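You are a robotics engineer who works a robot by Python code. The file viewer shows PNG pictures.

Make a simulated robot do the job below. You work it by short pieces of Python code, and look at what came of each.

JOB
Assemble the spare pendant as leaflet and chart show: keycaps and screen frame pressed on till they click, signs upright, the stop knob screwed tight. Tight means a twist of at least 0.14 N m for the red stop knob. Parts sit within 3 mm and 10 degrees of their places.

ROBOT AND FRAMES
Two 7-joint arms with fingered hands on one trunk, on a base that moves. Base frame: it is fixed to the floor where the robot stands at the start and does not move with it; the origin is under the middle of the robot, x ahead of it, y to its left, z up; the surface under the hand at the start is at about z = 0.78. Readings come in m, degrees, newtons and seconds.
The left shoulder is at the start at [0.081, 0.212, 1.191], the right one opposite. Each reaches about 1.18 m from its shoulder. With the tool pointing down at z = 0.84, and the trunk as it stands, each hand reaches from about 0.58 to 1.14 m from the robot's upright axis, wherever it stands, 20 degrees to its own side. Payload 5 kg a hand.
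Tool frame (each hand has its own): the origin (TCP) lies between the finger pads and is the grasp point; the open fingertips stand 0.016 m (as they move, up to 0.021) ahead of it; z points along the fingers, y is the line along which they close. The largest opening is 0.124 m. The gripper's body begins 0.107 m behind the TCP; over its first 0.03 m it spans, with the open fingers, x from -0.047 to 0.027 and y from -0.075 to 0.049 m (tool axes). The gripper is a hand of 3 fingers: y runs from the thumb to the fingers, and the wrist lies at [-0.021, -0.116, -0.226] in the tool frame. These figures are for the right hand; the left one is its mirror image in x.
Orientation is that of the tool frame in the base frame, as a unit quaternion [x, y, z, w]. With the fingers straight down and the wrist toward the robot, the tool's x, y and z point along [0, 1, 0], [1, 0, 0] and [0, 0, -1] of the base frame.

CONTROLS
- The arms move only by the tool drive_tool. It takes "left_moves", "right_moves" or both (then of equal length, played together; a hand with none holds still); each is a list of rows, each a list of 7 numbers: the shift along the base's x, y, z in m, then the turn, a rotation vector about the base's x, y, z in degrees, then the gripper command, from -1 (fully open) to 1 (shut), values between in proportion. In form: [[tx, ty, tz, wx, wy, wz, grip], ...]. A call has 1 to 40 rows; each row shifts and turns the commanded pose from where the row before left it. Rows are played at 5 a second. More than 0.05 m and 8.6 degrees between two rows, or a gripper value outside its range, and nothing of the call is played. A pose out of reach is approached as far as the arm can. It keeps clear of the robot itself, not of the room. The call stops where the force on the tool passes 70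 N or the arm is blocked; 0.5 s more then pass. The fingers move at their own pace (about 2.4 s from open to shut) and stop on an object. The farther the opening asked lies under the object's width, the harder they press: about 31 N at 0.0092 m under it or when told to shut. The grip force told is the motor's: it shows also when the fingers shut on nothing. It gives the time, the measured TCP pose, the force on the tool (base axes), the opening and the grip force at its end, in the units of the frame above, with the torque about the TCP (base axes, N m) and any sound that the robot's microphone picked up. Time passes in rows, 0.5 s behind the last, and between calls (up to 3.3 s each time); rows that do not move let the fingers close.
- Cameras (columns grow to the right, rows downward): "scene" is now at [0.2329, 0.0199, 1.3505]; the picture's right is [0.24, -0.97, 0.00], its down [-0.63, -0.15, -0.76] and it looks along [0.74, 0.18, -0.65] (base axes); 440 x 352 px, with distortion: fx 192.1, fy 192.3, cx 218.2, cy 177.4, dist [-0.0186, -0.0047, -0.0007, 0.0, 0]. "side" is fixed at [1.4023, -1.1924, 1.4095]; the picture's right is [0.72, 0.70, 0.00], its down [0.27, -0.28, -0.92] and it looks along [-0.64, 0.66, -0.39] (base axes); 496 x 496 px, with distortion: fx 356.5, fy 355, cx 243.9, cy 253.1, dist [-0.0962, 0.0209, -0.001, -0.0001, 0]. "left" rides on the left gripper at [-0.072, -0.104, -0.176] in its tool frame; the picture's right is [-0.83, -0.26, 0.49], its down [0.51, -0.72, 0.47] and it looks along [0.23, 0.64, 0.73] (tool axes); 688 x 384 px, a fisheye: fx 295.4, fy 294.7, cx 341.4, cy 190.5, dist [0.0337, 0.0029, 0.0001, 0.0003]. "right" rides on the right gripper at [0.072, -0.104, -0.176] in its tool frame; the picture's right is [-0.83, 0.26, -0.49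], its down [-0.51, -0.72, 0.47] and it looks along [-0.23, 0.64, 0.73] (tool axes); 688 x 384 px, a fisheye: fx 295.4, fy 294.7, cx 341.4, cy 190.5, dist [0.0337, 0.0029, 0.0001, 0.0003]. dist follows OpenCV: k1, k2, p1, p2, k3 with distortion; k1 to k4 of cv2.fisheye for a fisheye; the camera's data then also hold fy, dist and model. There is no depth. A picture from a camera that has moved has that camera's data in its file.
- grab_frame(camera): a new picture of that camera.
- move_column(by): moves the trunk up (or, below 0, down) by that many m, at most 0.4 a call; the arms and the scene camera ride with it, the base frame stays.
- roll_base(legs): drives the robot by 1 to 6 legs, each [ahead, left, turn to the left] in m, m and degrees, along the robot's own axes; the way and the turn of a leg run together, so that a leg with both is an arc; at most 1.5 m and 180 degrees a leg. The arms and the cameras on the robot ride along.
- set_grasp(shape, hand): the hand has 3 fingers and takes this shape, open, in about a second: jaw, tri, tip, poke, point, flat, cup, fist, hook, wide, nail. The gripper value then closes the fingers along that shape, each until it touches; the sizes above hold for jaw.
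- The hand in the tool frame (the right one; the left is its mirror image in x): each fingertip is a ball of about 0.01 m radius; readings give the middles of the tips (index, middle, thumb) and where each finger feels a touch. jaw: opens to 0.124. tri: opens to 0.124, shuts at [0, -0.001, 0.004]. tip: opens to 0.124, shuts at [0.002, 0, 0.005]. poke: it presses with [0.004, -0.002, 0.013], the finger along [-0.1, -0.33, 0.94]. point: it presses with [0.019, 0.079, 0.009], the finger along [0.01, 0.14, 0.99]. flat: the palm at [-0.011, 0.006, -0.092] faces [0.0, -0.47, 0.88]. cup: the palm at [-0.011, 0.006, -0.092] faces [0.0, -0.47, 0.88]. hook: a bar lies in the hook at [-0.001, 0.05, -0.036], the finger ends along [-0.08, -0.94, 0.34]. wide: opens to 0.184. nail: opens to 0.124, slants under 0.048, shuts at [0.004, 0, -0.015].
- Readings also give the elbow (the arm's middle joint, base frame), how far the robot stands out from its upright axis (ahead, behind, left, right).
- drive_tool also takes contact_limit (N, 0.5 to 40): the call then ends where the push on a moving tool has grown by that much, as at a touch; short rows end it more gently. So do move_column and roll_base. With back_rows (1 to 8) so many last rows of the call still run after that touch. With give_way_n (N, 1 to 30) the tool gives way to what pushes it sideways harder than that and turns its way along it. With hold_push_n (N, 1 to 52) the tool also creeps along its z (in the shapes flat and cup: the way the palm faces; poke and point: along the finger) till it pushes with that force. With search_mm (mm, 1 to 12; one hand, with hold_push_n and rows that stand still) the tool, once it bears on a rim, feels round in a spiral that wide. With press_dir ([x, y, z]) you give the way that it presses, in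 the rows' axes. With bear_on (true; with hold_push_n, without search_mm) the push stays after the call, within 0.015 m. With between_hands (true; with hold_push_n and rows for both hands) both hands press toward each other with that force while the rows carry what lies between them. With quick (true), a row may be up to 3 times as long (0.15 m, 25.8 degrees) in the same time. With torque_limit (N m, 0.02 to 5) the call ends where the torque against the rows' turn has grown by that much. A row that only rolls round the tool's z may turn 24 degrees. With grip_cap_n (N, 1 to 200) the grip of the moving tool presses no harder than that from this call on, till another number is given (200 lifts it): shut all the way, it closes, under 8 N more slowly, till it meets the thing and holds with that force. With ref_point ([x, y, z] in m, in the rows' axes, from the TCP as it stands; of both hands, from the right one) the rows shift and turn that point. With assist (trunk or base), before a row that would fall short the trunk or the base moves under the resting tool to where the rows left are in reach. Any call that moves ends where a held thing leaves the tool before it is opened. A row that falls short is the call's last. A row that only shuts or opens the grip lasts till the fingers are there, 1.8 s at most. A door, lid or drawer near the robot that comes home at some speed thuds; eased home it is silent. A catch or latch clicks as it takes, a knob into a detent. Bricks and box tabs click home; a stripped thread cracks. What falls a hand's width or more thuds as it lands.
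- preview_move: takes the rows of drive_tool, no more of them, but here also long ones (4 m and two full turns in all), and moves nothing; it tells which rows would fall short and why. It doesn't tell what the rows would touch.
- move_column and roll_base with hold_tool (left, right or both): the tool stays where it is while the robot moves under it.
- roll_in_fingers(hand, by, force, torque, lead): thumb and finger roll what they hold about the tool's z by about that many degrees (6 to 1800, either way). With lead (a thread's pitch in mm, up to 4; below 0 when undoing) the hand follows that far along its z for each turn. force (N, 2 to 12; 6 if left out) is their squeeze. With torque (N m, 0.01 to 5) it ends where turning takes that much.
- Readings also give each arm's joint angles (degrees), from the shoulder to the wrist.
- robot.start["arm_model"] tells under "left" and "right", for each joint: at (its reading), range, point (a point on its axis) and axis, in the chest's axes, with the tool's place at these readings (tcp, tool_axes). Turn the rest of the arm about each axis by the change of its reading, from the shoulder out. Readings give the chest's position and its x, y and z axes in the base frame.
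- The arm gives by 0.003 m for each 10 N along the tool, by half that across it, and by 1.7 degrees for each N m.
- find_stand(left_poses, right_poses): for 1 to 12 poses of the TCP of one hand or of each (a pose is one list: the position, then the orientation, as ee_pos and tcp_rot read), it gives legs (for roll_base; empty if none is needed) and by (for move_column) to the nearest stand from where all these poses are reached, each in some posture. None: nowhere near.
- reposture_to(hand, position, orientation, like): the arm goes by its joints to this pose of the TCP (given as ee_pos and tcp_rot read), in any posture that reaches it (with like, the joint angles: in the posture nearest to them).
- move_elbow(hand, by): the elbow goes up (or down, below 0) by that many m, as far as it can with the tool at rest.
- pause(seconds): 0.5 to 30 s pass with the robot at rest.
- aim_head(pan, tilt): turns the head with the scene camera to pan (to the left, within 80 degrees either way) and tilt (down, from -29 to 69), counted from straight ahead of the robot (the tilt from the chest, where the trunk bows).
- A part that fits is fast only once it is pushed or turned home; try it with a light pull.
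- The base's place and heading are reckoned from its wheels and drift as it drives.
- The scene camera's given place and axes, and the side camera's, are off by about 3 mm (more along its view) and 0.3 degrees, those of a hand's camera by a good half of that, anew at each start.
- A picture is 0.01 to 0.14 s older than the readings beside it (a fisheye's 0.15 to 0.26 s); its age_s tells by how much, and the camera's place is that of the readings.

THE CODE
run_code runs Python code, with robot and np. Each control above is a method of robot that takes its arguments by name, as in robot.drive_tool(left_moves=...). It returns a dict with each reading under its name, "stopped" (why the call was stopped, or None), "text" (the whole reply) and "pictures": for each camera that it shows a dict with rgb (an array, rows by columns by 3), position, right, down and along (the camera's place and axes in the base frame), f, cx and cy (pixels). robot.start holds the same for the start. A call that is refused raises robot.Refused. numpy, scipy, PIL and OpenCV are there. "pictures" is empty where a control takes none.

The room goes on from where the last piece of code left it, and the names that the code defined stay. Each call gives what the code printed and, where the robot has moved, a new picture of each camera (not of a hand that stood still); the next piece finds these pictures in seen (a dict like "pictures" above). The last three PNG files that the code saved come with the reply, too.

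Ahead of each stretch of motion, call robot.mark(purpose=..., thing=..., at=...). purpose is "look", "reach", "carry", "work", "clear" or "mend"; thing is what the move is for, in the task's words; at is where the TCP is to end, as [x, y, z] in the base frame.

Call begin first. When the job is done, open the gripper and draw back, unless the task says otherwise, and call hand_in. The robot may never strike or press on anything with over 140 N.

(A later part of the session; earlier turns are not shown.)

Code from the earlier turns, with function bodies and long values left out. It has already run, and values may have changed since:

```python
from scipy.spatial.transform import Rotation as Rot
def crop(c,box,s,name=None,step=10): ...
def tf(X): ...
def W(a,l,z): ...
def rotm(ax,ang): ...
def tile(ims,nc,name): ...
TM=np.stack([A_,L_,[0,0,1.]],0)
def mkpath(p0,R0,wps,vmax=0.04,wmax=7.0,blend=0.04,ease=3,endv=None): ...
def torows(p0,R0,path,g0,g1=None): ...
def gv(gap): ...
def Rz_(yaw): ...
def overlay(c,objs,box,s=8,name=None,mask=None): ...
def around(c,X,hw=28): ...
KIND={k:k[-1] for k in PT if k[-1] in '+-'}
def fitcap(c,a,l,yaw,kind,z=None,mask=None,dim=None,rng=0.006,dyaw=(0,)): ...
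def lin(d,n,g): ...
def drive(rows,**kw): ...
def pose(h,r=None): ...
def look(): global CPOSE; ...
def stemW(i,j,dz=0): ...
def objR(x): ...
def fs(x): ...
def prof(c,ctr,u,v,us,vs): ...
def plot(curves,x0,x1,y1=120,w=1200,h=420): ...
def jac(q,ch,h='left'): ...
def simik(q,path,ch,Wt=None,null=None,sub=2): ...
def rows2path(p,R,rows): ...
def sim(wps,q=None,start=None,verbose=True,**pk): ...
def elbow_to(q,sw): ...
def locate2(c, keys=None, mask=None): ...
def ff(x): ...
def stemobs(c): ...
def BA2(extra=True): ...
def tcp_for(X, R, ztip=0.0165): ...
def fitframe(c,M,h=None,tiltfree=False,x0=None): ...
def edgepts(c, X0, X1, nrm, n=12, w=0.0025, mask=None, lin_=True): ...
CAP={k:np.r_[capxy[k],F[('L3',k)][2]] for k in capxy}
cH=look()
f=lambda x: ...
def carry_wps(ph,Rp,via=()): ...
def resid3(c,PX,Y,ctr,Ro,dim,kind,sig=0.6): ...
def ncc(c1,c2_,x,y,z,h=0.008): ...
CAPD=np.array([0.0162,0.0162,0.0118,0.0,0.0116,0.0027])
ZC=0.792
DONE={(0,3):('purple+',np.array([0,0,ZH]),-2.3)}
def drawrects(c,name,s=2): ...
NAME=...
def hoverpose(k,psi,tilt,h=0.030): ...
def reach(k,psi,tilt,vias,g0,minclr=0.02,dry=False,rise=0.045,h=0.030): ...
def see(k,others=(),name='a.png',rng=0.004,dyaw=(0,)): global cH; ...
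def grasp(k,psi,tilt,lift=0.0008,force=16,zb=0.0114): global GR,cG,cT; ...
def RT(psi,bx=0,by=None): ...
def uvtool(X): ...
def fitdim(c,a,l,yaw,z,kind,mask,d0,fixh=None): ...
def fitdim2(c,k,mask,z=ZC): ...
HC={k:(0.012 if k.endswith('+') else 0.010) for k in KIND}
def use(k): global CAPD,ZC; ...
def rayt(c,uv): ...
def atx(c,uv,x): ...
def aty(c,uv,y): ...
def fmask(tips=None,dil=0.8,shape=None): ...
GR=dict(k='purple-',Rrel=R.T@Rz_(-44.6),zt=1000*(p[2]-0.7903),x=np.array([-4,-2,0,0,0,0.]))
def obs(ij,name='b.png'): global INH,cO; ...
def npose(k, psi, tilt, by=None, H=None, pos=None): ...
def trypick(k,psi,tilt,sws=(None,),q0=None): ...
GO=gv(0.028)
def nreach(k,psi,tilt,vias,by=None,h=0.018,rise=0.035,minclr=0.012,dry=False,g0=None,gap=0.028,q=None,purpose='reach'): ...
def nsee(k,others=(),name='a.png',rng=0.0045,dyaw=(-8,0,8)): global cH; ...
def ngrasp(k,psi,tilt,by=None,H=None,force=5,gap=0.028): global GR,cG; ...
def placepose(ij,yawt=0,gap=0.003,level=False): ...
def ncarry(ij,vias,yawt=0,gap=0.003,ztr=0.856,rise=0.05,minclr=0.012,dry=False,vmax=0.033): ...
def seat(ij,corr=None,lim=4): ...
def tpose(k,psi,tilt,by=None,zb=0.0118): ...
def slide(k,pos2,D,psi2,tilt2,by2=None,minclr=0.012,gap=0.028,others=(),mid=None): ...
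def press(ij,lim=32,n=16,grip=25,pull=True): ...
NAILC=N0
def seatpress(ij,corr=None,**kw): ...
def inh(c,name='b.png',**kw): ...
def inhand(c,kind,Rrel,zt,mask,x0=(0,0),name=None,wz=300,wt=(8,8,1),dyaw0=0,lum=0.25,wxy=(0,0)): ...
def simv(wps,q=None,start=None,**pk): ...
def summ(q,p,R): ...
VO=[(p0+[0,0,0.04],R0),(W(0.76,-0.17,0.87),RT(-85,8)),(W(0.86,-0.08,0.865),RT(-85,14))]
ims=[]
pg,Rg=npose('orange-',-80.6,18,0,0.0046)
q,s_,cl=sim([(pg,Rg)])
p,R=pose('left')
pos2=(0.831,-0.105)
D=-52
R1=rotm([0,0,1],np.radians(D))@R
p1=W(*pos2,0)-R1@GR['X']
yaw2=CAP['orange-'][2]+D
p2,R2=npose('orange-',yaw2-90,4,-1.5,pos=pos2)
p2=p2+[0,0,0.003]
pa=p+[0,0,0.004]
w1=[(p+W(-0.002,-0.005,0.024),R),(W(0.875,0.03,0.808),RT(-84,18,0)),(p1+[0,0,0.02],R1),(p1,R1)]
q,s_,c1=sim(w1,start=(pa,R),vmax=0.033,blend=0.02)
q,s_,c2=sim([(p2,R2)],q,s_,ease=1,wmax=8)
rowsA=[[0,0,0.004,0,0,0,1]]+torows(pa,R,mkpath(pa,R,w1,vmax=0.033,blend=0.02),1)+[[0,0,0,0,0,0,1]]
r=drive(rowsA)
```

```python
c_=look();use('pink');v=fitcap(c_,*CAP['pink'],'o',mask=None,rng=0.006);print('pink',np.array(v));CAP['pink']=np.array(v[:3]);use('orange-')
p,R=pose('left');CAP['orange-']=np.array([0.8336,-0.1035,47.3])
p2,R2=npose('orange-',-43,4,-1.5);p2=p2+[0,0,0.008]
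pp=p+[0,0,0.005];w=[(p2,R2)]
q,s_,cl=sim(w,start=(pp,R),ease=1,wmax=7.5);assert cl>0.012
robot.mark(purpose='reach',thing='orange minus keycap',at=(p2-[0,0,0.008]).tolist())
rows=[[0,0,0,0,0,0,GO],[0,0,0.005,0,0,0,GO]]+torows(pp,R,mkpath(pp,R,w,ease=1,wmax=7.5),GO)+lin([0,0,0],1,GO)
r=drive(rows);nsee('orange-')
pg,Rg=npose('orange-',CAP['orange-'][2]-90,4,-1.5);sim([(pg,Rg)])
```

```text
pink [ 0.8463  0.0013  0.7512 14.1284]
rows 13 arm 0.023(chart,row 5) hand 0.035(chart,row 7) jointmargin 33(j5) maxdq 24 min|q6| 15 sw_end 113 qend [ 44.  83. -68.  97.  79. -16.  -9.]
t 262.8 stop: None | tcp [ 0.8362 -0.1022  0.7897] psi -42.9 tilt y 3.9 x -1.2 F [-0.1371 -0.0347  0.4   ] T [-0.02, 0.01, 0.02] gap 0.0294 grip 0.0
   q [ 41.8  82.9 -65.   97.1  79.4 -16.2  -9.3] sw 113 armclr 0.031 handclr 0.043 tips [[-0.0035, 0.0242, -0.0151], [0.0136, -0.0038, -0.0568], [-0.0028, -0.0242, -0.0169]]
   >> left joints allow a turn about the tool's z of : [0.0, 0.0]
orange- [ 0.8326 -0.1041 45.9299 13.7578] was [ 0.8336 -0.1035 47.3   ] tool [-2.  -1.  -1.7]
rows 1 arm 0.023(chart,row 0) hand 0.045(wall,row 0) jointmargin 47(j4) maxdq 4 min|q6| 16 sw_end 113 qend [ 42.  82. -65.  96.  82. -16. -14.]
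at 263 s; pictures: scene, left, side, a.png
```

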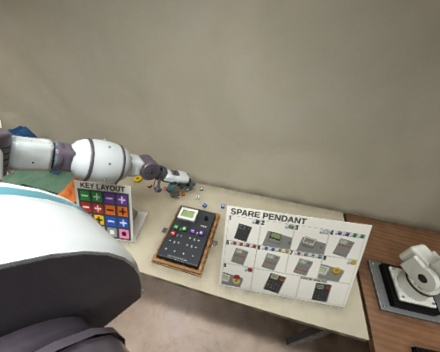

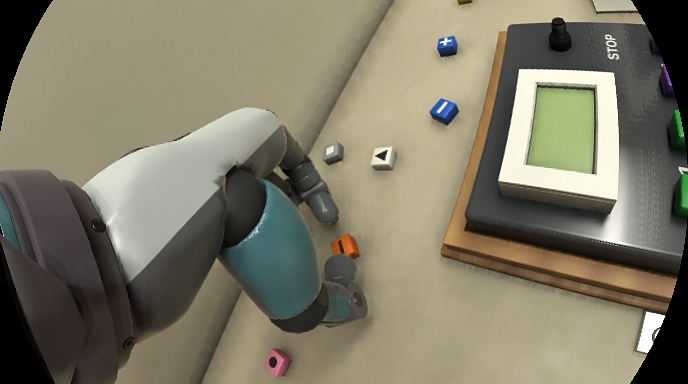

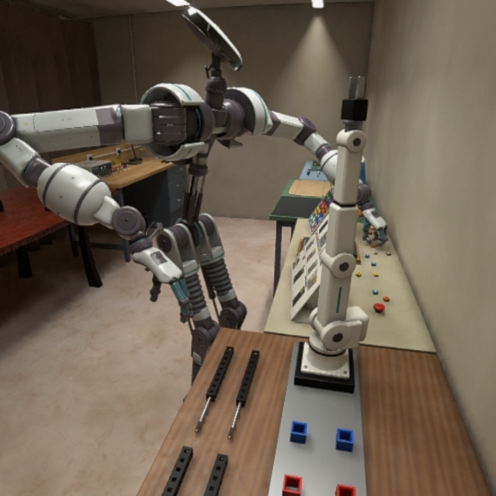

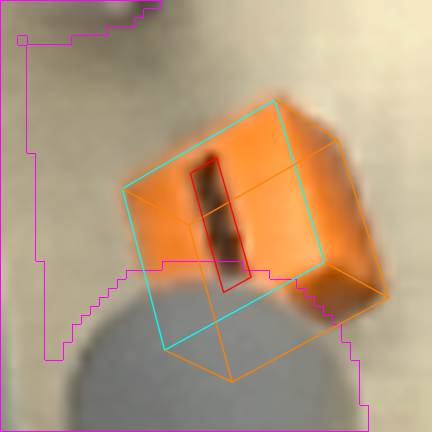

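```python
r=ngrasp('orange-',-44,3,-2.5,H=0.0044)
t=r['left_touch'];assert r['stopped'] is None and t[0] is not None and t[2] is not None and abs(GR['x'][3])<6 and abs(GR['x'][0]+2)<3
GR['zt']+=0.5
ncarry((1,2),[(W(0.76,-0.17,0.864),RT(-66,3,-2.5))],ztr=0.858,minclr=0.012)
```

```text
t 265.6 stop: None | tcp [ 0.8365 -0.1028  0.7795] psi -44.0 tilt y 3.1 x -2.4 F [-0.1883 -0.1206  1.5   ] T [-0.01, 0.0, 0.02] gap 0.0097 grip 5.3
   q [ 41.2  82.2 -65.3  95.4  88.4 -14.5 -19. ] sw 114 armclr 0.021 handclr 0.044 tips [[-0.0064, 0.0134, -0.0141], [0.0118, -0.0047, -0.0649], [-0.003, -0.0198, -0.0173]]
   >> left_mean force : [0.28, 0.02, 0.2]
   >> left_touch : [[-0.0029, 0.006, -0.0076], None, [-0.002, -0.0114, -0.0101]]
   >> right_mean force : [0.12, -0.01, 0.24]
   >> left joints allow a turn about the tool's z of : [0.0, 0.0]
expected [ -2.3  -1.7 -11.2]
inhand [ -2.41  -1.59 -11.23  -0.42   1.07   3.99] e 9.3 touch y -2.7 site y -2.2
rows 14 arm 0.033(chart,row 0) hand 0.044(wall,row 0) jointmargin 19(j4) maxdq 10 min|q6| 15 sw_end 116 qend [ 38.  89. -68. 123. 101. -23. -60.]
[ 0.6042 -0.2408  0.8251] [-89.4882   3.0725  -2.4406]
t 269.0 stop: None | tcp [ 0.6037 -0.2416  0.8228] psi -89.8 tilt y 2.8 x -2.3 F [0.2395 0.2065 1.2   ] T [-0.02, 0.0, 0.0] gap 0.009 grip 5.0
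   q [ 35.1  88.3 -65.1 122.4 100.5 -23.  -59.5] sw 116 armclr 0.072 handclr 0.079 tips [[-0.0064, 0.0134, -0.0141], [0.0116, -0.0045, -0.0686], [-0.0023, -0.0197, -0.017]]
   >> left_touch : [[-0.0018, 0.006, -0.0076], None, [-0.0012, -0.0108, -0.0088]]
   >> left joints allow a turn about the tool's z of : [170.0, -10.0]
pnp n 8 shift [0.8187 1.0922 3.7904] rot [0.1082 0.023  0.0198] err med 0.09 max 0.17
inhand [ -1.79  -2.08 -10.73  -0.2   -0.5    0.83] e 3.6 touch y -2.4 site y -2.1
tcp [ 0.6051 -0.2407  0.8267] [-89.552    2.8693  -2.3434] 
   top [ 1.58  0.51 14.13] bottom [1.46 0.67 4.13] ang [ 0.9  0.7 -0. ]
at 269 s; pictures: scene, left, side, b.png
```

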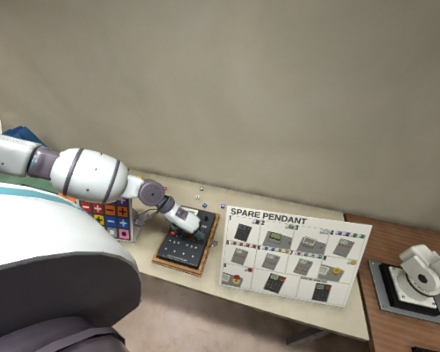

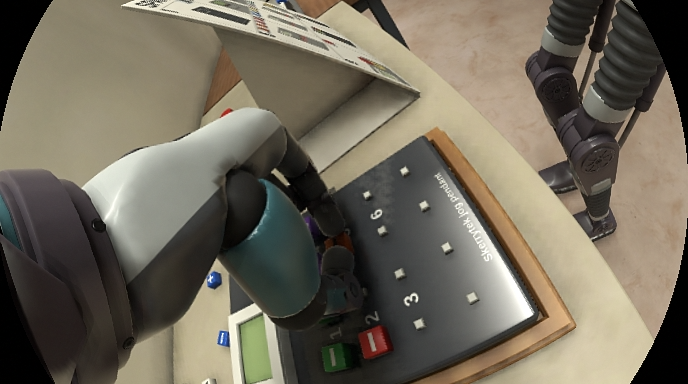

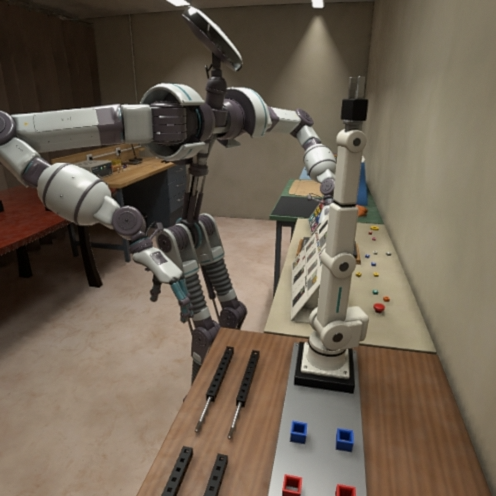

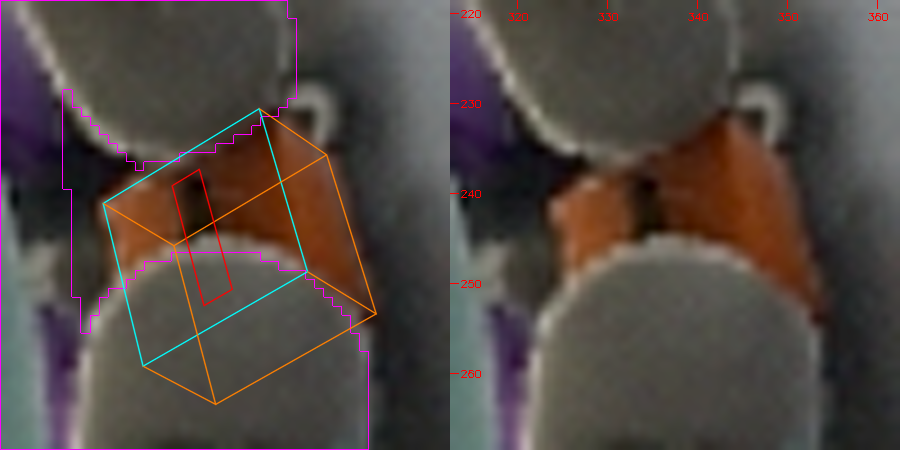

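```python
GR['zt']=-10.1;obs((1,2))
seatpress((1,2),grip=30)
```

```text
pnp n 8 shift [0.8091 1.0868 3.786 ] rot [0.1092 0.0203 0.0211] err med 0.09 max 0.16
inhand [ -1.57  -1.83 -10.1   -0.33  -0.28   0.66] e 3.6 touch y -2.4 site y -2.1
tcp [ 0.6051 -0.2407  0.8267] [-89.5508   2.872   -2.3425] 
   top [ 1.84  0.24 13.52] bottom [1.75 0.37 3.53] ang [ 0.8  0.5 -0.2]
t 271.3 stop: stopped in row 9 (left hand): the force on the tool changed by as much as was asked; the commanded pose now lies on the row's line, as far along as the tool got | tcp [ 0.6029 -0.2408  0.8205] psi -89.6 tilt y 2.8 x -2.3 F [2.4513 0.4015 1.3   ] T [-0.07, 0.02, 0.0] gap 0.01 grip 5.4
   q [ 34.9  88.1 -65.2 122.3 100.3 -22.7 -59.5] sw 116 armclr 0.072 handclr 0.080 tips [[-0.0059, 0.0136, -0.0149], [0.0117, -0.0032, -0.0686], [-0.0037, -0.0186, -0.0162]]
   >> left_touch : [[-0.0009, 0.0058, -0.0068], None, [-0.001, -0.0108, -0.0069]]
   >> left joints allow a turn about the tool's z of : [170.0, -10.0]
   >> stopped in row 9 (left hand) : the force on the tool changed by as much as was asked; the commanded pose now lies on the row's line, as far along as the tool got
pnp n 8 shift [-0.8084 -0.1412  0.6926] rot [ 0.0108  0.1396 -0.0664] err med 0.10 max 0.16
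inhand [ -1.29  -1.9  -10.1   -0.78   0.35   0.2 ] e 2.8 touch y -2.5 site y -1.5
tcp [ 0.6025 -0.2408  0.8211] [-89.5308   2.7957  -2.3029] 
   top [-0.38  0.21  7.96] bottom [-0.37  0.27 -2.04] ang [ 0.3 -0.1 -0.6]
t 274.3 stop: stopped in row 12 (left hand): the force on the tool changed by as much as was asked; the commanded pose now lies on the row's line, as far along as the tool got | tcp [ 0.6018 -0.2415  0.8189] psi -89.8 tilt y 2.8 x -2.2 F [-1.0142  0.8374  6.5   ] T [0.02, 0.07, -0.01] gap 0.0088 grip 29.8
   q [ 34.5  88.  -64.9 122.2 100.  -22.7 -59.4] sw 116 armclr 0.072 handclr 0.079 tips [[-0.0054, 0.0131, -0.0146], [0.0113, -0.0028, -0.0698], [-0.0028, -0.0195, -0.0171]]
   >> left_touch : [[0.0001, 0.0062, -0.0057], None, [0.0008, -0.0108, -0.0067]]
   >> left joints allow a turn about the tool's z of : [170.0, -10.0]
   >> heard : snap
   >> stopped in row 12 (left hand) : the force on the tool changed by as much as was asked; the commanded pose now lies on the row's line, as far along as the tool got
pnp n 8 shift [0.1525 0.3084 0.0021] rot [0.1115 0.3451 0.1015] err med 0.10 max 0.20
inhand [ -1.44  -1.64 -10.1    2.58  -0.27   0.21] e 3.4 touch y -2.3 site y -2.2
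tcp [ 0.6025 -0.2407  0.8193] [-89.4965   2.6476  -2.1466] 
   top [-0.53  0.07  6.17] bottom [-0.65  0.16 -3.82] ang [0.5 0.7 2.8]
t 275.3 stop: None | tcp [ 0.6025 -0.2411  0.8198] psi -89.6 tilt y 2.8 x -2.3 F [-0.3436  0.2048 -2.6   ] T [0.03, 0.02, 0.0] gap 0.0073 grip 11.1
   q [ 34.4  88.1 -64.9 122.3 100.2 -22.6 -59.5] sw 116 armclr 0.072 handclr 0.079 tips [[-0.0048, 0.0129, -0.0134], [0.0129, -0.0026, -0.0713], [-0.0023, -0.0176, -0.0162]]
   >> left_mean force : [-0.54, -0.37, -2.17]
   >> left_touch : [[-0.0012, 0.0065, -0.0057], None, [0.0, -0.0111, -0.0071]]
   >> right_mean force : [0.07, 0.12, -0.07]
   >> left joints allow a turn about the tool's z of : [170.0, -10.0]
pnp n 8 shift [-0.1824  0.6396  0.0148] rot [-0.0281  0.1349  0.0588] err med 0.06 max 0.15
inhand [ -1.65  -1.57 -10.1    2.59  -0.26   0.48] e 2.5 touch y -2.3 site y -1.4
tcp [ 0.6023 -0.2403  0.8202] [-89.3951   2.7323  -2.2274] 
   top [-0.97  0.46  7.06] bottom [-1.07  0.58 -2.94] ang [0.7 0.6 2.9]
DONE orange-
at 275 s; pictures: scene, left, side, b.png
```

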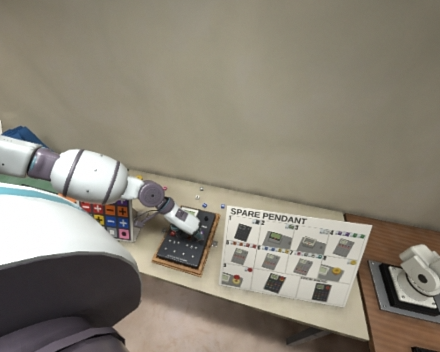

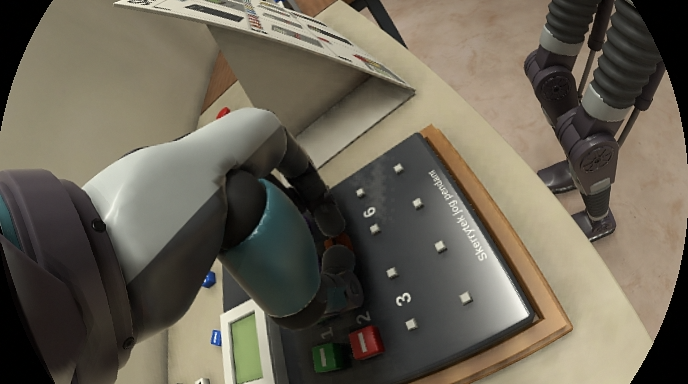

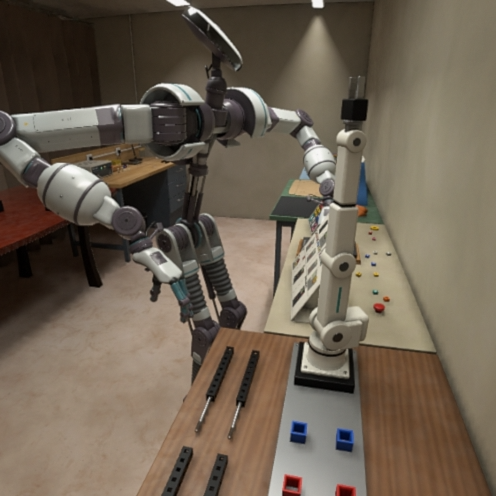

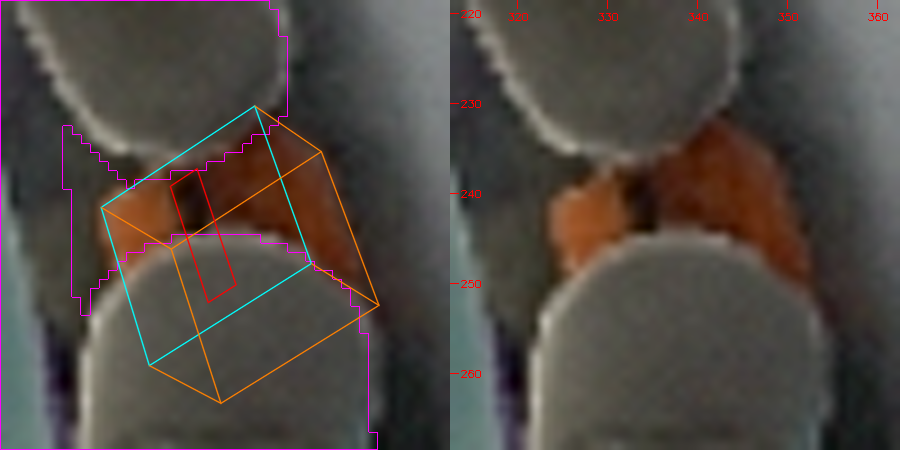

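```python
VR=[(W(0.77,-0.17,0.868),RT(-92,5,-3)),(W(0.84,-0.06,0.86),RT(-100,7,-4))]
for tl in(5,8,11):
    q,s_=nreach('red+',-101.5,tl,VR,by=-4,dry=True)
    Rp=RT(-90,tl,-4);pp=stemW(1,1,0.004)-Rp@NAILC
    sim([(s_[0]+[0,0,0.05],s_[1]),(W(0.84,-0.07,0.862),RT(-99,tl,-4)),(W(0.77,-0.17,0.864),RT(-92,tl,-4)),(pp+[0,0,0.032],Rp),(pp,Rp)],q,s_);print()
```

```text
rows 16 arm 0.015(wall,row 15) hand 0.032(wall,row 14) jointmargin 19(j4) maxdq 7 min|q6| 23 sw_end 105 qend [  44.   74.  -54.   53.  134.  -77. -124.]
rows 2 arm 0.015(wall,row 1) hand 0.032(wall,row 0) jointmargin 30(j5) maxdq 1 min|q6| 77 sw_end 105 qend [  44.   72.  -54.   51.  133.  -77. -125.]
rows 16 arm 0.015(wall,row 0) hand 0.032(wall,row 0) jointmargin 21(j4) maxdq 7 min|q6| 19 sw_end 122 qend [ 32.  92. -66. 121. 119. -19. -81.]

rows 16 arm 0.026(wall,row 15) hand 0.037(chart,row 6) jointmargin 19(j4) maxdq 7 min|q6| 23 sw_end 107 qend [  42.   75.  -54.   56.  136.  -74. -126.]
rows 2 arm 0.025(wall,row 1) hand 0.040(wall,row 0) jointmargin 27(j5) maxdq 1 min|q6| 74 sw_end 107 qend [  42.   73.  -54.   53.  136.  -74. -128.]
rows 16 arm 0.026(wall,row 0) hand 0.026(chart,row 8) jointmargin 20(j4) maxdq 7 min|q6| 16 sw_end 124 qend [ 31.  93. -66. 122. 118. -16. -83.]

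rows 16 arm 0.034(wall,row 10) hand 0.037(chart,row 6) jointmargin 19(j4) maxdq 7 min|q6| 23 sw_end 109 qend [  40.   76.  -54.   58.  139.  -71. -129.]
rows 2 arm 0.033(chart,row 1) hand 0.049(wall,row 0) jointmargin 25(j5) maxdq 1 min|q6| 71 sw_end 109 qend [  40.   75.  -54.   55.  139.  -71. -131.]
rows 16 arm 0.036(wall,row 0) hand 0.020(chart,row 8) jointmargin 18(j4) maxdq 7 min|q6| 12 sw_end 125 qend [ 29.  93. -65. 123. 117. -12. -84.]
at 275 s; pictures: none, as the robot has not moved
```

```python
nreach('red+',-101.5,7,VR,by=-4,g0=gv(0.016),rise=0.038,gap=0.026,h=0.016)
```

```text
rows 16 arm 0.022(wall,row 15) hand 0.037(chart,row 7) jointmargin 19(j4) maxdq 7 min|q6| 23 sw_end 106 qend [  42.   74.  -54.   55.  135.  -75. -126.]
rows 2 arm 0.022(wall,row 1) hand 0.037(wall,row 0) jointmargin 28(j5) maxdq 1 min|q6| 75 sw_end 106 qend [  42.   73.  -54.   53.  135.  -75. -127.]
t 280.2 stop: None | tcp [0.8393 0.0803 0.7991] psi -102.0 tilt y 7.1 x -4.2 F [0.4608 0.7731 1.2   ] T [-0.01, -0.02, 0.02] gap 0.0248 grip 0.0
   q [  42.3   74.4  -53.9   54.6  135.6  -75.1 -126. ] sw 106 armclr 0.023 handclr 0.038 tips [[-0.0045, 0.0236, -0.014], [0.0118, -0.0038, -0.0574], [-0.0037, -0.0245, -0.0161]]
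   >> left joints allow a turn about the tool's z of : [70.0, -80.0]
red+ [  0.8363   0.0847 -10.5921  10.4243] was [  0.838   0.084 -11.52 ] tool [-4.8 -3.7  5.2]
at 280 s; pictures: scene, left, side, a.png
```

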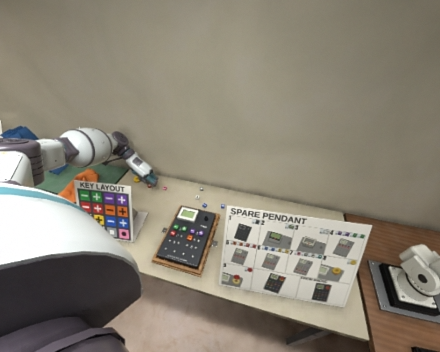

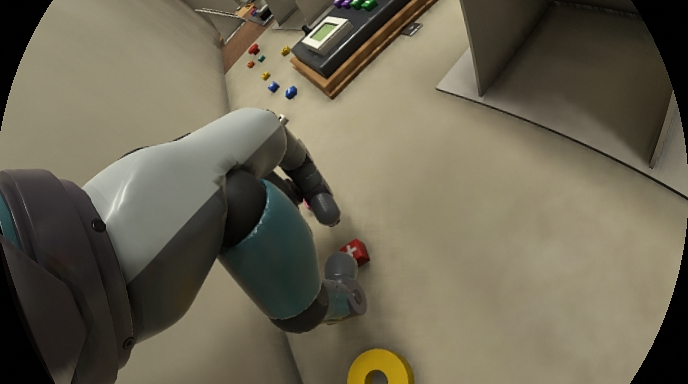

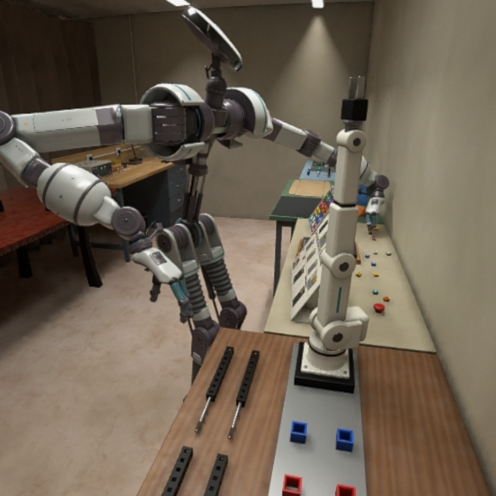

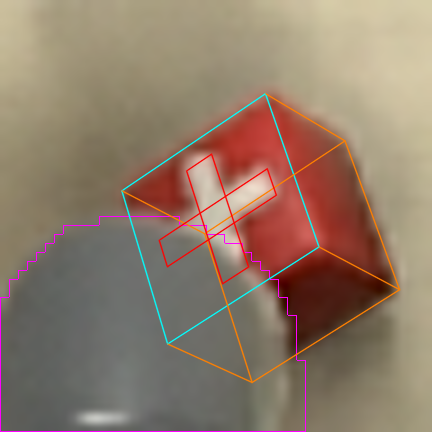

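```python
def okgrip(r):
    t=r['left_touch'];return r['stopped'] is None and t[0] is not None and t[2] is not None and abs(GR['x'][3])<7 and abs(GR['x'][0]+1.5)<3.5 and max(t[0][2],t[2][2])<-0.005
r=ngrasp('red+',-101,7,-4,H=0.0039,gap=0.026)
assert okgrip(r)
GR['zt']=-10.1
ncarry((1,1),[(W(0.84,-0.07,0.862),RT(-99,7,-4)),(W(0.77,-0.17,0.864),RT(-92,7,-4))],ztr=0.858,minclr=0.012)
```

```text
t 283.1 stop: None | tcp [0.8383 0.0829 0.7833] psi -101.2 tilt y 6.9 x -3.9 F [-0.3965  0.702   1.6   ] T [0.0, -0.02, -0.02] gap 0.0093 grip 4.3
   q [  41.6   73.3  -53.8   53.3  135.4  -74.2 -126.2] sw 107 armclr 0.026 handclr 0.040 tips [[-0.0049, 0.0137, -0.0142], [0.0115, -0.0044, -0.0648], [-0.0036, -0.0171, -0.0162]]
   >> left_mean force : [-0.29, -0.16, 0.87]
   >> left_touch : [[-0.0017, 0.0061, -0.0072], None, [-0.002, -0.0114, -0.0089]]
   >> right_mean force : [-0.01, 0.12, -0.22]
   >> left joints allow a turn about the tool's z of : [70.0, -90.0]
expected [-2. -2. -9.]
inhand [-0.7  -0.79 -9.03 -0.49  1.64  0.23] e 6.1 touch y -2.6 site y -0.7
rows 19 arm 0.025(wall,row 0) hand 0.028(chart,row 9) jointmargin 19(j4) maxdq 6 min|q6| 17 sw_end 124 qend [ 31.  93. -65. 122. 118. -17. -81.]
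[ 0.6027 -0.2042  0.8293] [-89.9229   6.8859  -3.8272]
t 287.7 stop: None | tcp [ 0.6052 -0.2037  0.8285] psi -89.8 tilt y 6.8 x -3.9 F [0.1536 0.2577 0.    ] T [0.03, 0.03, 0.03] gap 0.0088 grip 5.3
   q [ 28.2  93.3 -62.5 122.1 119.3 -16.5 -82.1] sw 124 armclr 0.051 handclr 0.084 tips [[-0.0052, 0.0141, -0.0141], [0.0122, -0.0036, -0.0682], [-0.0036, -0.0171, -0.0162]]
   >> left_touch : [[-0.0006, 0.0059, -0.0067], None, [-0.0001, -0.0108, -0.0076]]
   >> left joints allow a turn about the tool's z of : [170.0, -10.0]
pnp n 8 shift [0.4665 1.0545 0.2138] rot [-0.1128 -0.0296  0.0971] err med 0.05 max 0.12
inhand [ -1.21  -1.71 -10.09  -1.42   0.19   0.84] e 2.5 touch y -2.5 site y -0.5
tcp [ 0.6042 -0.2039  0.8285] [-89.7444   6.8423  -3.9809] 
   top [ 0.83  1.26 15.12] bottom [0.86 1.4  3.12] ang [ 0.7 -0.1 -0.8]
at 288 s; pictures: scene, left, side, b.png
```

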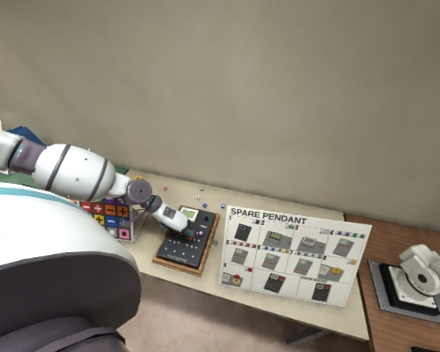

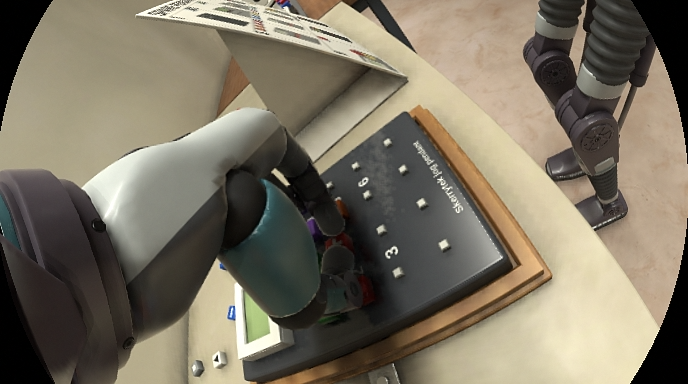

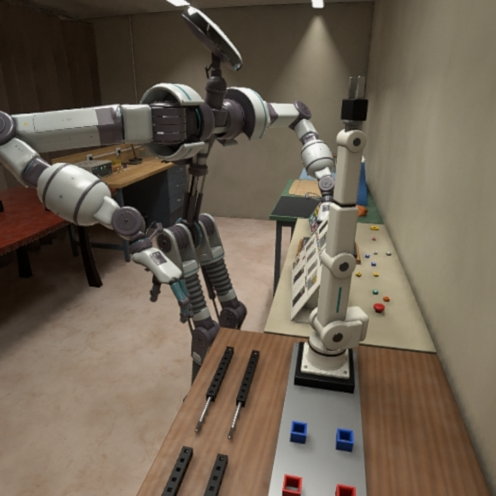

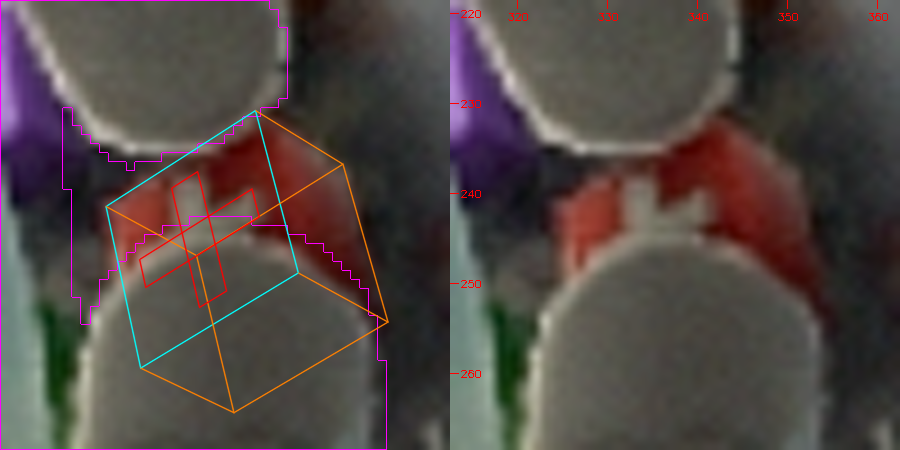

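```python
GR['zt']=-9.3;obs((1,1))
seatpress((1,1),(1.15,1.25),grip=30)
```

```text
pnp n 8 shift [0.5109 1.0688 0.2048] rot [-0.1188 -0.0175  0.0939] err med 0.06 max 0.12
inhand [-0.88 -1.31 -9.3  -1.53  0.09  0.64] e 2.4 touch y -2.5 site y -0.5
tcp [ 0.6042 -0.2039  0.8285] [-89.7467   6.8302  -3.9868] 
   top [ 1.26  0.8  14.38] bottom [1.27 0.9  2.38] ang [ 0.5 -0.  -0.9]
t 290.3 stop: stopped in row 10 (left hand): the force on the tool changed by as much as was asked; the commanded pose now lies on the row's line, as far along as the tool got | tcp [ 0.6028 -0.2052  0.8226] psi -89.8 tilt y 6.8 x -3.9 F [ 1.0638 -0.1685  1.5   ] T [-0.06, 0.01, 0.01] gap 0.0089 grip 5.3
   q [ 27.8  92.8 -62.5 121.9 118.4 -16.2 -81.6] sw 124 armclr 0.050 handclr 0.084 tips [[-0.005, 0.0125, -0.0138], [0.0122, -0.0036, -0.0682], [-0.0036, -0.0171, -0.0162]]
   >> left_touch : [[-0.001, 0.0059, -0.0076], None, [-0.0008, -0.011, -0.0072]]
   >> left joints allow a turn about the tool's z of : [170.0, -10.0]
   >> stopped in row 10 (left hand) : the force on the tool changed by as much as was asked; the commanded pose now lies on the row's line, as far along as the tool got
pnp n 8 shift [0.3525 1.0247 0.7461] rot [0.0963 0.005  0.2425] err med 0.07 max 0.16
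inhand [-0.88 -1.43 -9.3  -0.58 -0.22  0.34] e 2.2 touch y -2.5 site y -1.3
tcp [ 0.6025 -0.2052  0.8236] [-89.7787   6.834   -3.8824] 
   top [-0.45 -0.42  9.5 ] bottom [-0.51 -0.36 -2.5 ] ang [ 0.3  0.3 -0.1]
t 293.1 stop: stopped in row 11 (left hand): the force on the tool changed by as much as was asked; the commanded pose now lies on the row's line, as far along as the tool got | tcp [ 0.6038 -0.2043  0.822 ] psi -89.6 tilt y 7.0 x -3.4 F [-0.3749 -0.8243  3.4   ] T [0.13, 0.13, 0.0] gap 0.0069 grip 29.9
   q [ 27.5  92.7 -62.2 122.1 114.9 -15.9 -78.2] sw 124 armclr 0.051 handclr 0.085 tips [[-0.0065, 0.0142, -0.0142], [0.0118, -0.003, -0.0697], [-0.0036, -0.0171, -0.0162]]
   >> left_touch : [[-0.0001, 0.0069, -0.0061], None, [0.0003, -0.014, -0.0065]]
   >> left joints allow a turn about the tool's z of : [170.0, -10.0]
   >> heard : snap
   >> stopped in row 11 (left hand) : the force on the tool changed by as much as was asked; the commanded pose now lies on the row's line, as far along as the tool got
pnp n 8 shift [ 0.0258 -0.1894  2.1418] rot [0.1448 0.0706 0.0507] err med 0.09 max 0.21
inhand [-1.   -1.27 -9.3  -1.83  0.07  0.19] e 2.0 touch y -3.6 site y -0.4
tcp [ 0.6027 -0.2046  0.8223] [-89.6573   7.0754  -3.2953] 
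   top [-0.38 -0.06  8.22] bottom [-0.33  0.09 -3.77] ang [ 0.7 -0.2 -1.2]
t 294.3 stop: None | tcp [ 0.6031 -0.2055  0.824 ] psi -90.1 tilt y 7.3 x -3.7 F [-0.2527 -1.5957  0.8   ] T [-0.03, -0.01, 0.0] gap 0.008 grip 10.8
   q [ 27.8  92.9 -62.5 122.  117.7 -16.  -81.4] sw 124 armclr 0.050 handclr 0.086 tips [[-0.0066, 0.0136, -0.0141], [0.012, -0.0031, -0.0709], [-0.0036, -0.0171, -0.0162]]
   >> left_mean force : [0.09, -0.38, 1.69]
   >> left_touch : [[-0.0004, 0.0062, -0.006], None, [0.0004, -0.0113, -0.0073]]
   >> right_mean force : [-0.23, -0.48, 0.04]
   >> left joints allow a turn about the tool's z of : [170.0, -10.0]
   >> heard : pop
pnp n 8 shift [0.5098 0.0687 0.7352] rot [0.1068 0.1204 0.0827] err med 0.09 max 0.14
inhand [-1.43 -1.53 -9.3  -2.23  0.71  0.25] e 2.3 touch y -2.5 site y -0.8
tcp [ 0.6029 -0.2049  0.8237] [-90.1308   7.2148  -3.7382] 
   top [-0.57  0.01  9.53] bottom [-0.35  0.08 -2.46] ang [ 0.4 -1.  -2. ]
DONE red+
at 294 s; pictures: scene, left, side, b.png
```

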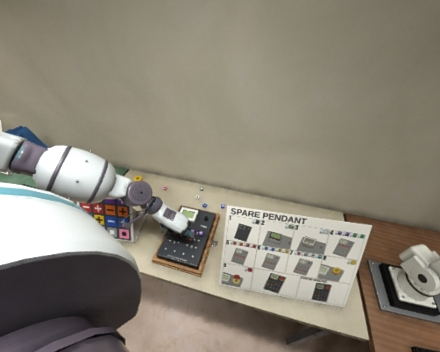

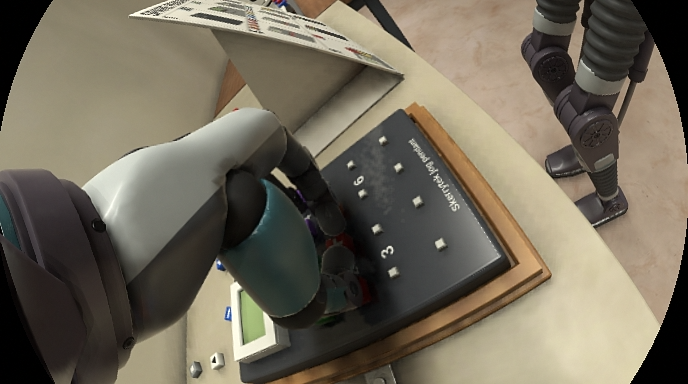

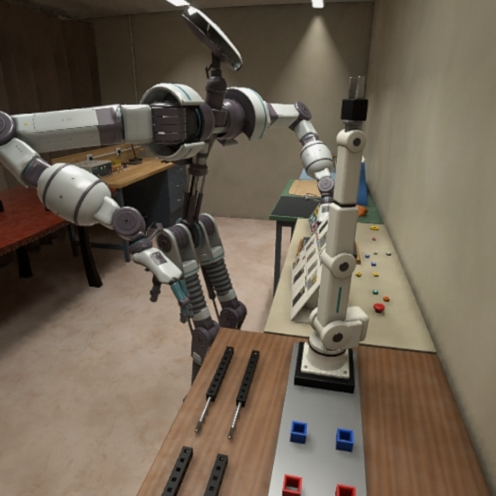

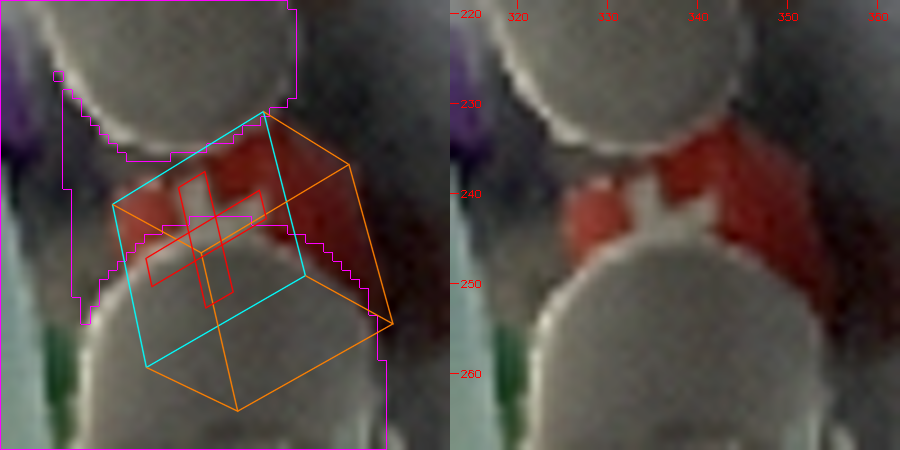

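```python
DONE.pop((1,1))
p,R=pose('left')
robot.mark(purpose='mend',thing='red plus keycap',at=p.tolist())
Rn=R@rotm([1,0,0],np.radians(1.8));w=np.degrees(Rot.from_matrix(Rn@R.T).as_rotvec())
pc=np.array([-0.001,-0.0015,0.0]);dd=R@pc-Rn@pc
rows=[[0,0,0.003,0,0,0,1],[float(dd[0]),float(dd[1]),0.003,*[float(x) for x in w],1]]
r=drive(rows,grip_cap_n=6)
obs((1,1))
```

```text
t 295.2 stop: None | tcp [ 0.6025 -0.2055  0.8302] psi -89.9 tilt y 6.9 x -2.1 F [-0.8721 -0.8771  0.8   ] T [-0.01, 0.0, 0.03] gap 0.0084 grip 6.1
   q [ 27.2  93.3 -60.8 123.2 109.  -16.9 -71.6] sw 123 armclr 0.057 handclr 0.093 tips [[-0.0066, 0.0136, -0.0141], [0.012, -0.0031, -0.0709], [-0.0017, -0.0187, -0.0158]]
   >> left_touch : [[-0.0002, 0.0063, -0.0058], None, [0.0011, -0.0111, -0.0071]]
   >> left joints allow a turn about the tool's z of : [170.0, 0.0]
pnp n 8 shift [-0.7406  0.5707 -0.1776] rot [-0.0576  0.1162  0.1875] err med 0.11 max 0.22
inhand [-0.84 -1.99 -9.3  -1.99  0.75  0.55] e 2.7 touch y -2.4 site y -1.6
tcp [ 0.6029 -0.205   0.8295] [-89.6186   6.8957  -2.1271] 
   top [-0.01  0.11 15.48] bottom [0.15 0.58 3.49] ang [ 2.3 -0.7 -1.2]
at 295 s; pictures: scene, left, side, b.png
```

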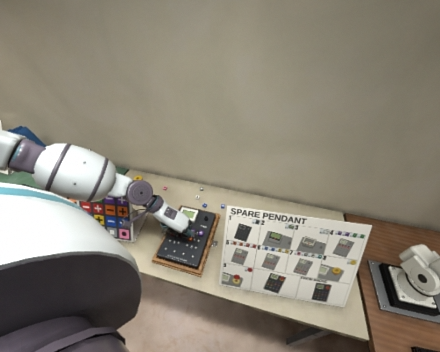

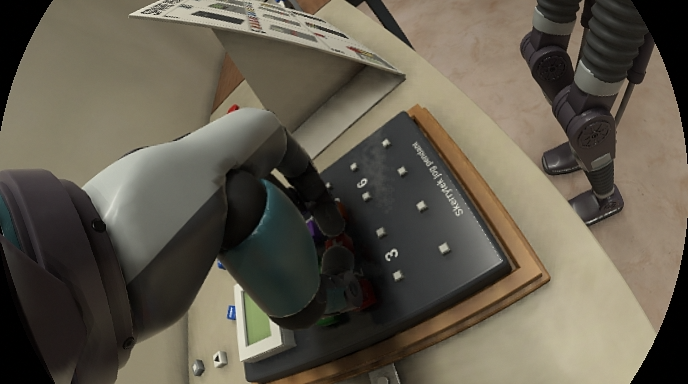

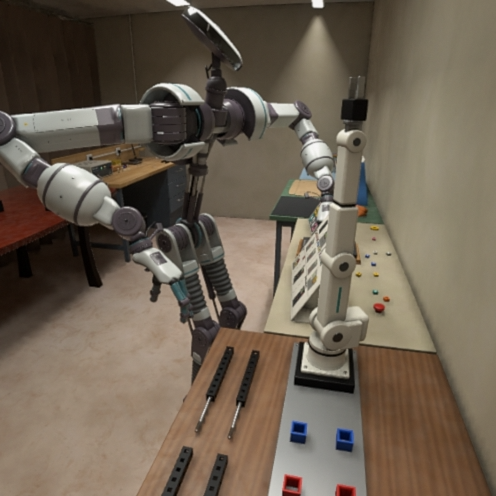

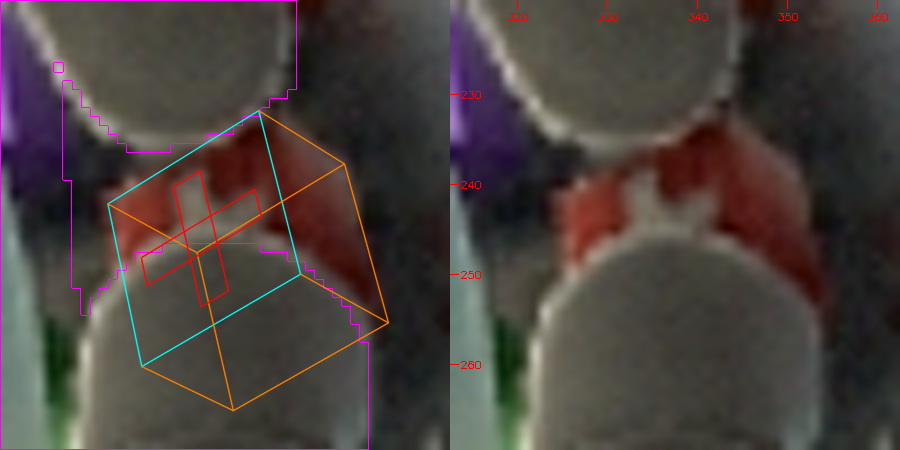

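```python
def pullcheck(ij,d=0.0046):
    k=GR['k']
    r=drive(lin([0,0,d],3,1)+lin([0,0,0],2,1),grip_cap_n=10)
    top,bot,ang=obs(ij);f=r['left_mean force'][2];print('torque table',np.round(TM@np.array(r['left_wrist_torque']),2))
    if 'pop' in str(r.get('heard')): print('POPPED');return False
    if f<-2.3: DONE[ij]=(k,np.array([0,0,HC[k]-0.0036]),ang[2]);print('DONE',k,'pull',f);return True
    print('pull too light',f);return None
def press(ij,lim=32,n=16,grip=30,pull=True):
    p,R=pose('left');k=GR['k']
    robot.mark(purpose='work',thing=NAME[k],at=(p-[0,0,0.001]).tolist())
    r=drive(lin([0,0,-0.0015*n],n,1),grip_cap_n=grip,contact_limit=lim)
    heard=r.get('heard');print('torque table',np.round(TM@np.array(r['left_wrist_torque']),2))
    obs(ij)
    if heard and 'snap' in str(heard) and 'pop' not in str(heard) and pull: return pullcheck(ij)
    print('NO SNAP')
seatpress((1,1))
```

```text
t 297.9 stop: stopped in row 11 (left hand): the force on the tool changed by as much as was asked; the commanded pose now lies on the row's line, as far along as the tool got | tcp [ 0.6024 -0.205   0.8235] psi -90.0 tilt y 6.8 x -2.1 F [0.1354 0.6178 1.3   ] T [0.0, -0.01, -0.04] gap 0.0084 grip 6.6
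   q [ 26.9  92.7 -61.  122.7 108.7 -16.9 -71.8] sw 123 armclr 0.054 handclr 0.090 tips [[-0.0066, 0.0136, -0.0141], [0.012, -0.0031, -0.0709], [-0.0017, -0.0187, -0.0158]]
   >> left_touch : [[-0.0005, 0.0065, -0.0065], None, [0.0006, -0.0108, -0.0068]]
   >> left joints allow a turn about the tool's z of : [170.0, 0.0]
   >> stopped in row 11 (left hand) : the force on the tool changed by as much as was asked; the commanded pose now lies on the row's line, as far along as the tool got
pnp n 8 shift [ 1.143  -0.2038 -0.78  ] rot [ 0.0653 -0.0026  0.1399] err med 0.08 max 0.17
inhand [-0.61 -2.1  -9.29 -4.29  0.58  0.55] e 2.9 touch y -2.2 site y -1.6
tcp [ 0.602  -0.2053  0.824 ] [-89.8421   6.8581  -2.043 ] 
   top [-0.62 -0.07  9.98] bottom [-0.5   0.42 -2.01] ang [ 2.4 -0.4 -3.8]
t 300.8 stop: stopped in row 12 (left hand): the force on the tool changed by as much as was asked; the commanded pose now lies on the row's line, as far along as the tool got | tcp [ 0.6006 -0.2058  0.8217] psi -90.0 tilt y 6.8 x -2.1 F [-0.9944 -0.1057  4.7   ] T [-0.02, 0.04, 0.02] gap 0.007 grip 29.8
   q [ 26.7  92.5 -60.8 122.6 108.4 -16.8 -71.6] sw 123 armclr 0.054 handclr 0.091 tips [[-0.0066, 0.0136, -0.0141], [0.012, -0.0031, -0.0709], [-0.0014, -0.0184, -0.0152]]
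   >> left_touch : [[-0.0003, 0.0059, -0.0062], None, [0.0027, -0.0104, -0.0062]]
   >> left joints allow a turn about the tool's z of : [170.0, 0.0]
   >> heard : snap
   >> stopped in row 12 (left hand) : the force on the tool changed by as much as was asked; the commanded pose now lies on the row's line, as far along as the tool got
torque table [0.   0.04 0.02]
pnp n 8 shift [-0.4599  0.2801  0.4112] rot [0.1308 0.123  0.1633] err med 0.05 max 0.14
inhand [ 0.63 -1.94 -9.3  -2.74  0.32  0.07] e 2.4 touch y -2.2 site y -1.4
tcp [ 0.6008 -0.2052  0.8222] [-89.7102   6.6568  -1.897 ] 
   top [-0.61 -0.13  8.32] bottom [-0.59  0.29 -3.67] ang [ 2.  -0.  -2.2]
t 302.1 stop: None | tcp [ 0.602  -0.2054  0.8235] psi -89.9 tilt y 6.8 x -2.0 F [-0.9415 -0.6029 -4.2   ] T [0.0, 0.02, -0.01] gap 0.0065 grip 10.2
   q [ 26.7  92.6 -60.8 122.7 108.6 -16.8 -71.8] sw 123 armclr 0.054 handclr 0.091 tips [[-0.0068, 0.0137, -0.0132], [0.012, -0.0031, -0.0709], [-0.0004, -0.0175, -0.015]]
   >> left_mean force : [-0.97, -0.42, -4.28]
   >> left_touch : [[-0.0013, 0.0063, -0.006], None, [0.0011, -0.0109, -0.0068]]
   >> right_mean force : [-0.15, 0.07, -0.01]
   >> left joints allow a turn about the tool's z of : [170.0, 0.0]
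pnp n 8 shift [-1.0619  0.0445  0.6702] rot [ 0.1347 -0.0589  0.0313] err med 0.09 max 0.16
inhand [-0.19 -2.14 -9.29 -2.29  0.3   0.66] e 2.2 touch y -2.3 site y -0.9
tcp [ 0.6011 -0.2048  0.8234] [-89.8588   6.9204  -1.9493] 
   top [-1.1   0.46  9.39] bottom [-1.03  0.99 -2.6 ] ang [ 2.5 -0.3 -1.8]
torque table [ 0.01  0.02 -0.01]
DONE red+ pull -4.28
at 302 s; pictures: scene, left, side, b.png
```

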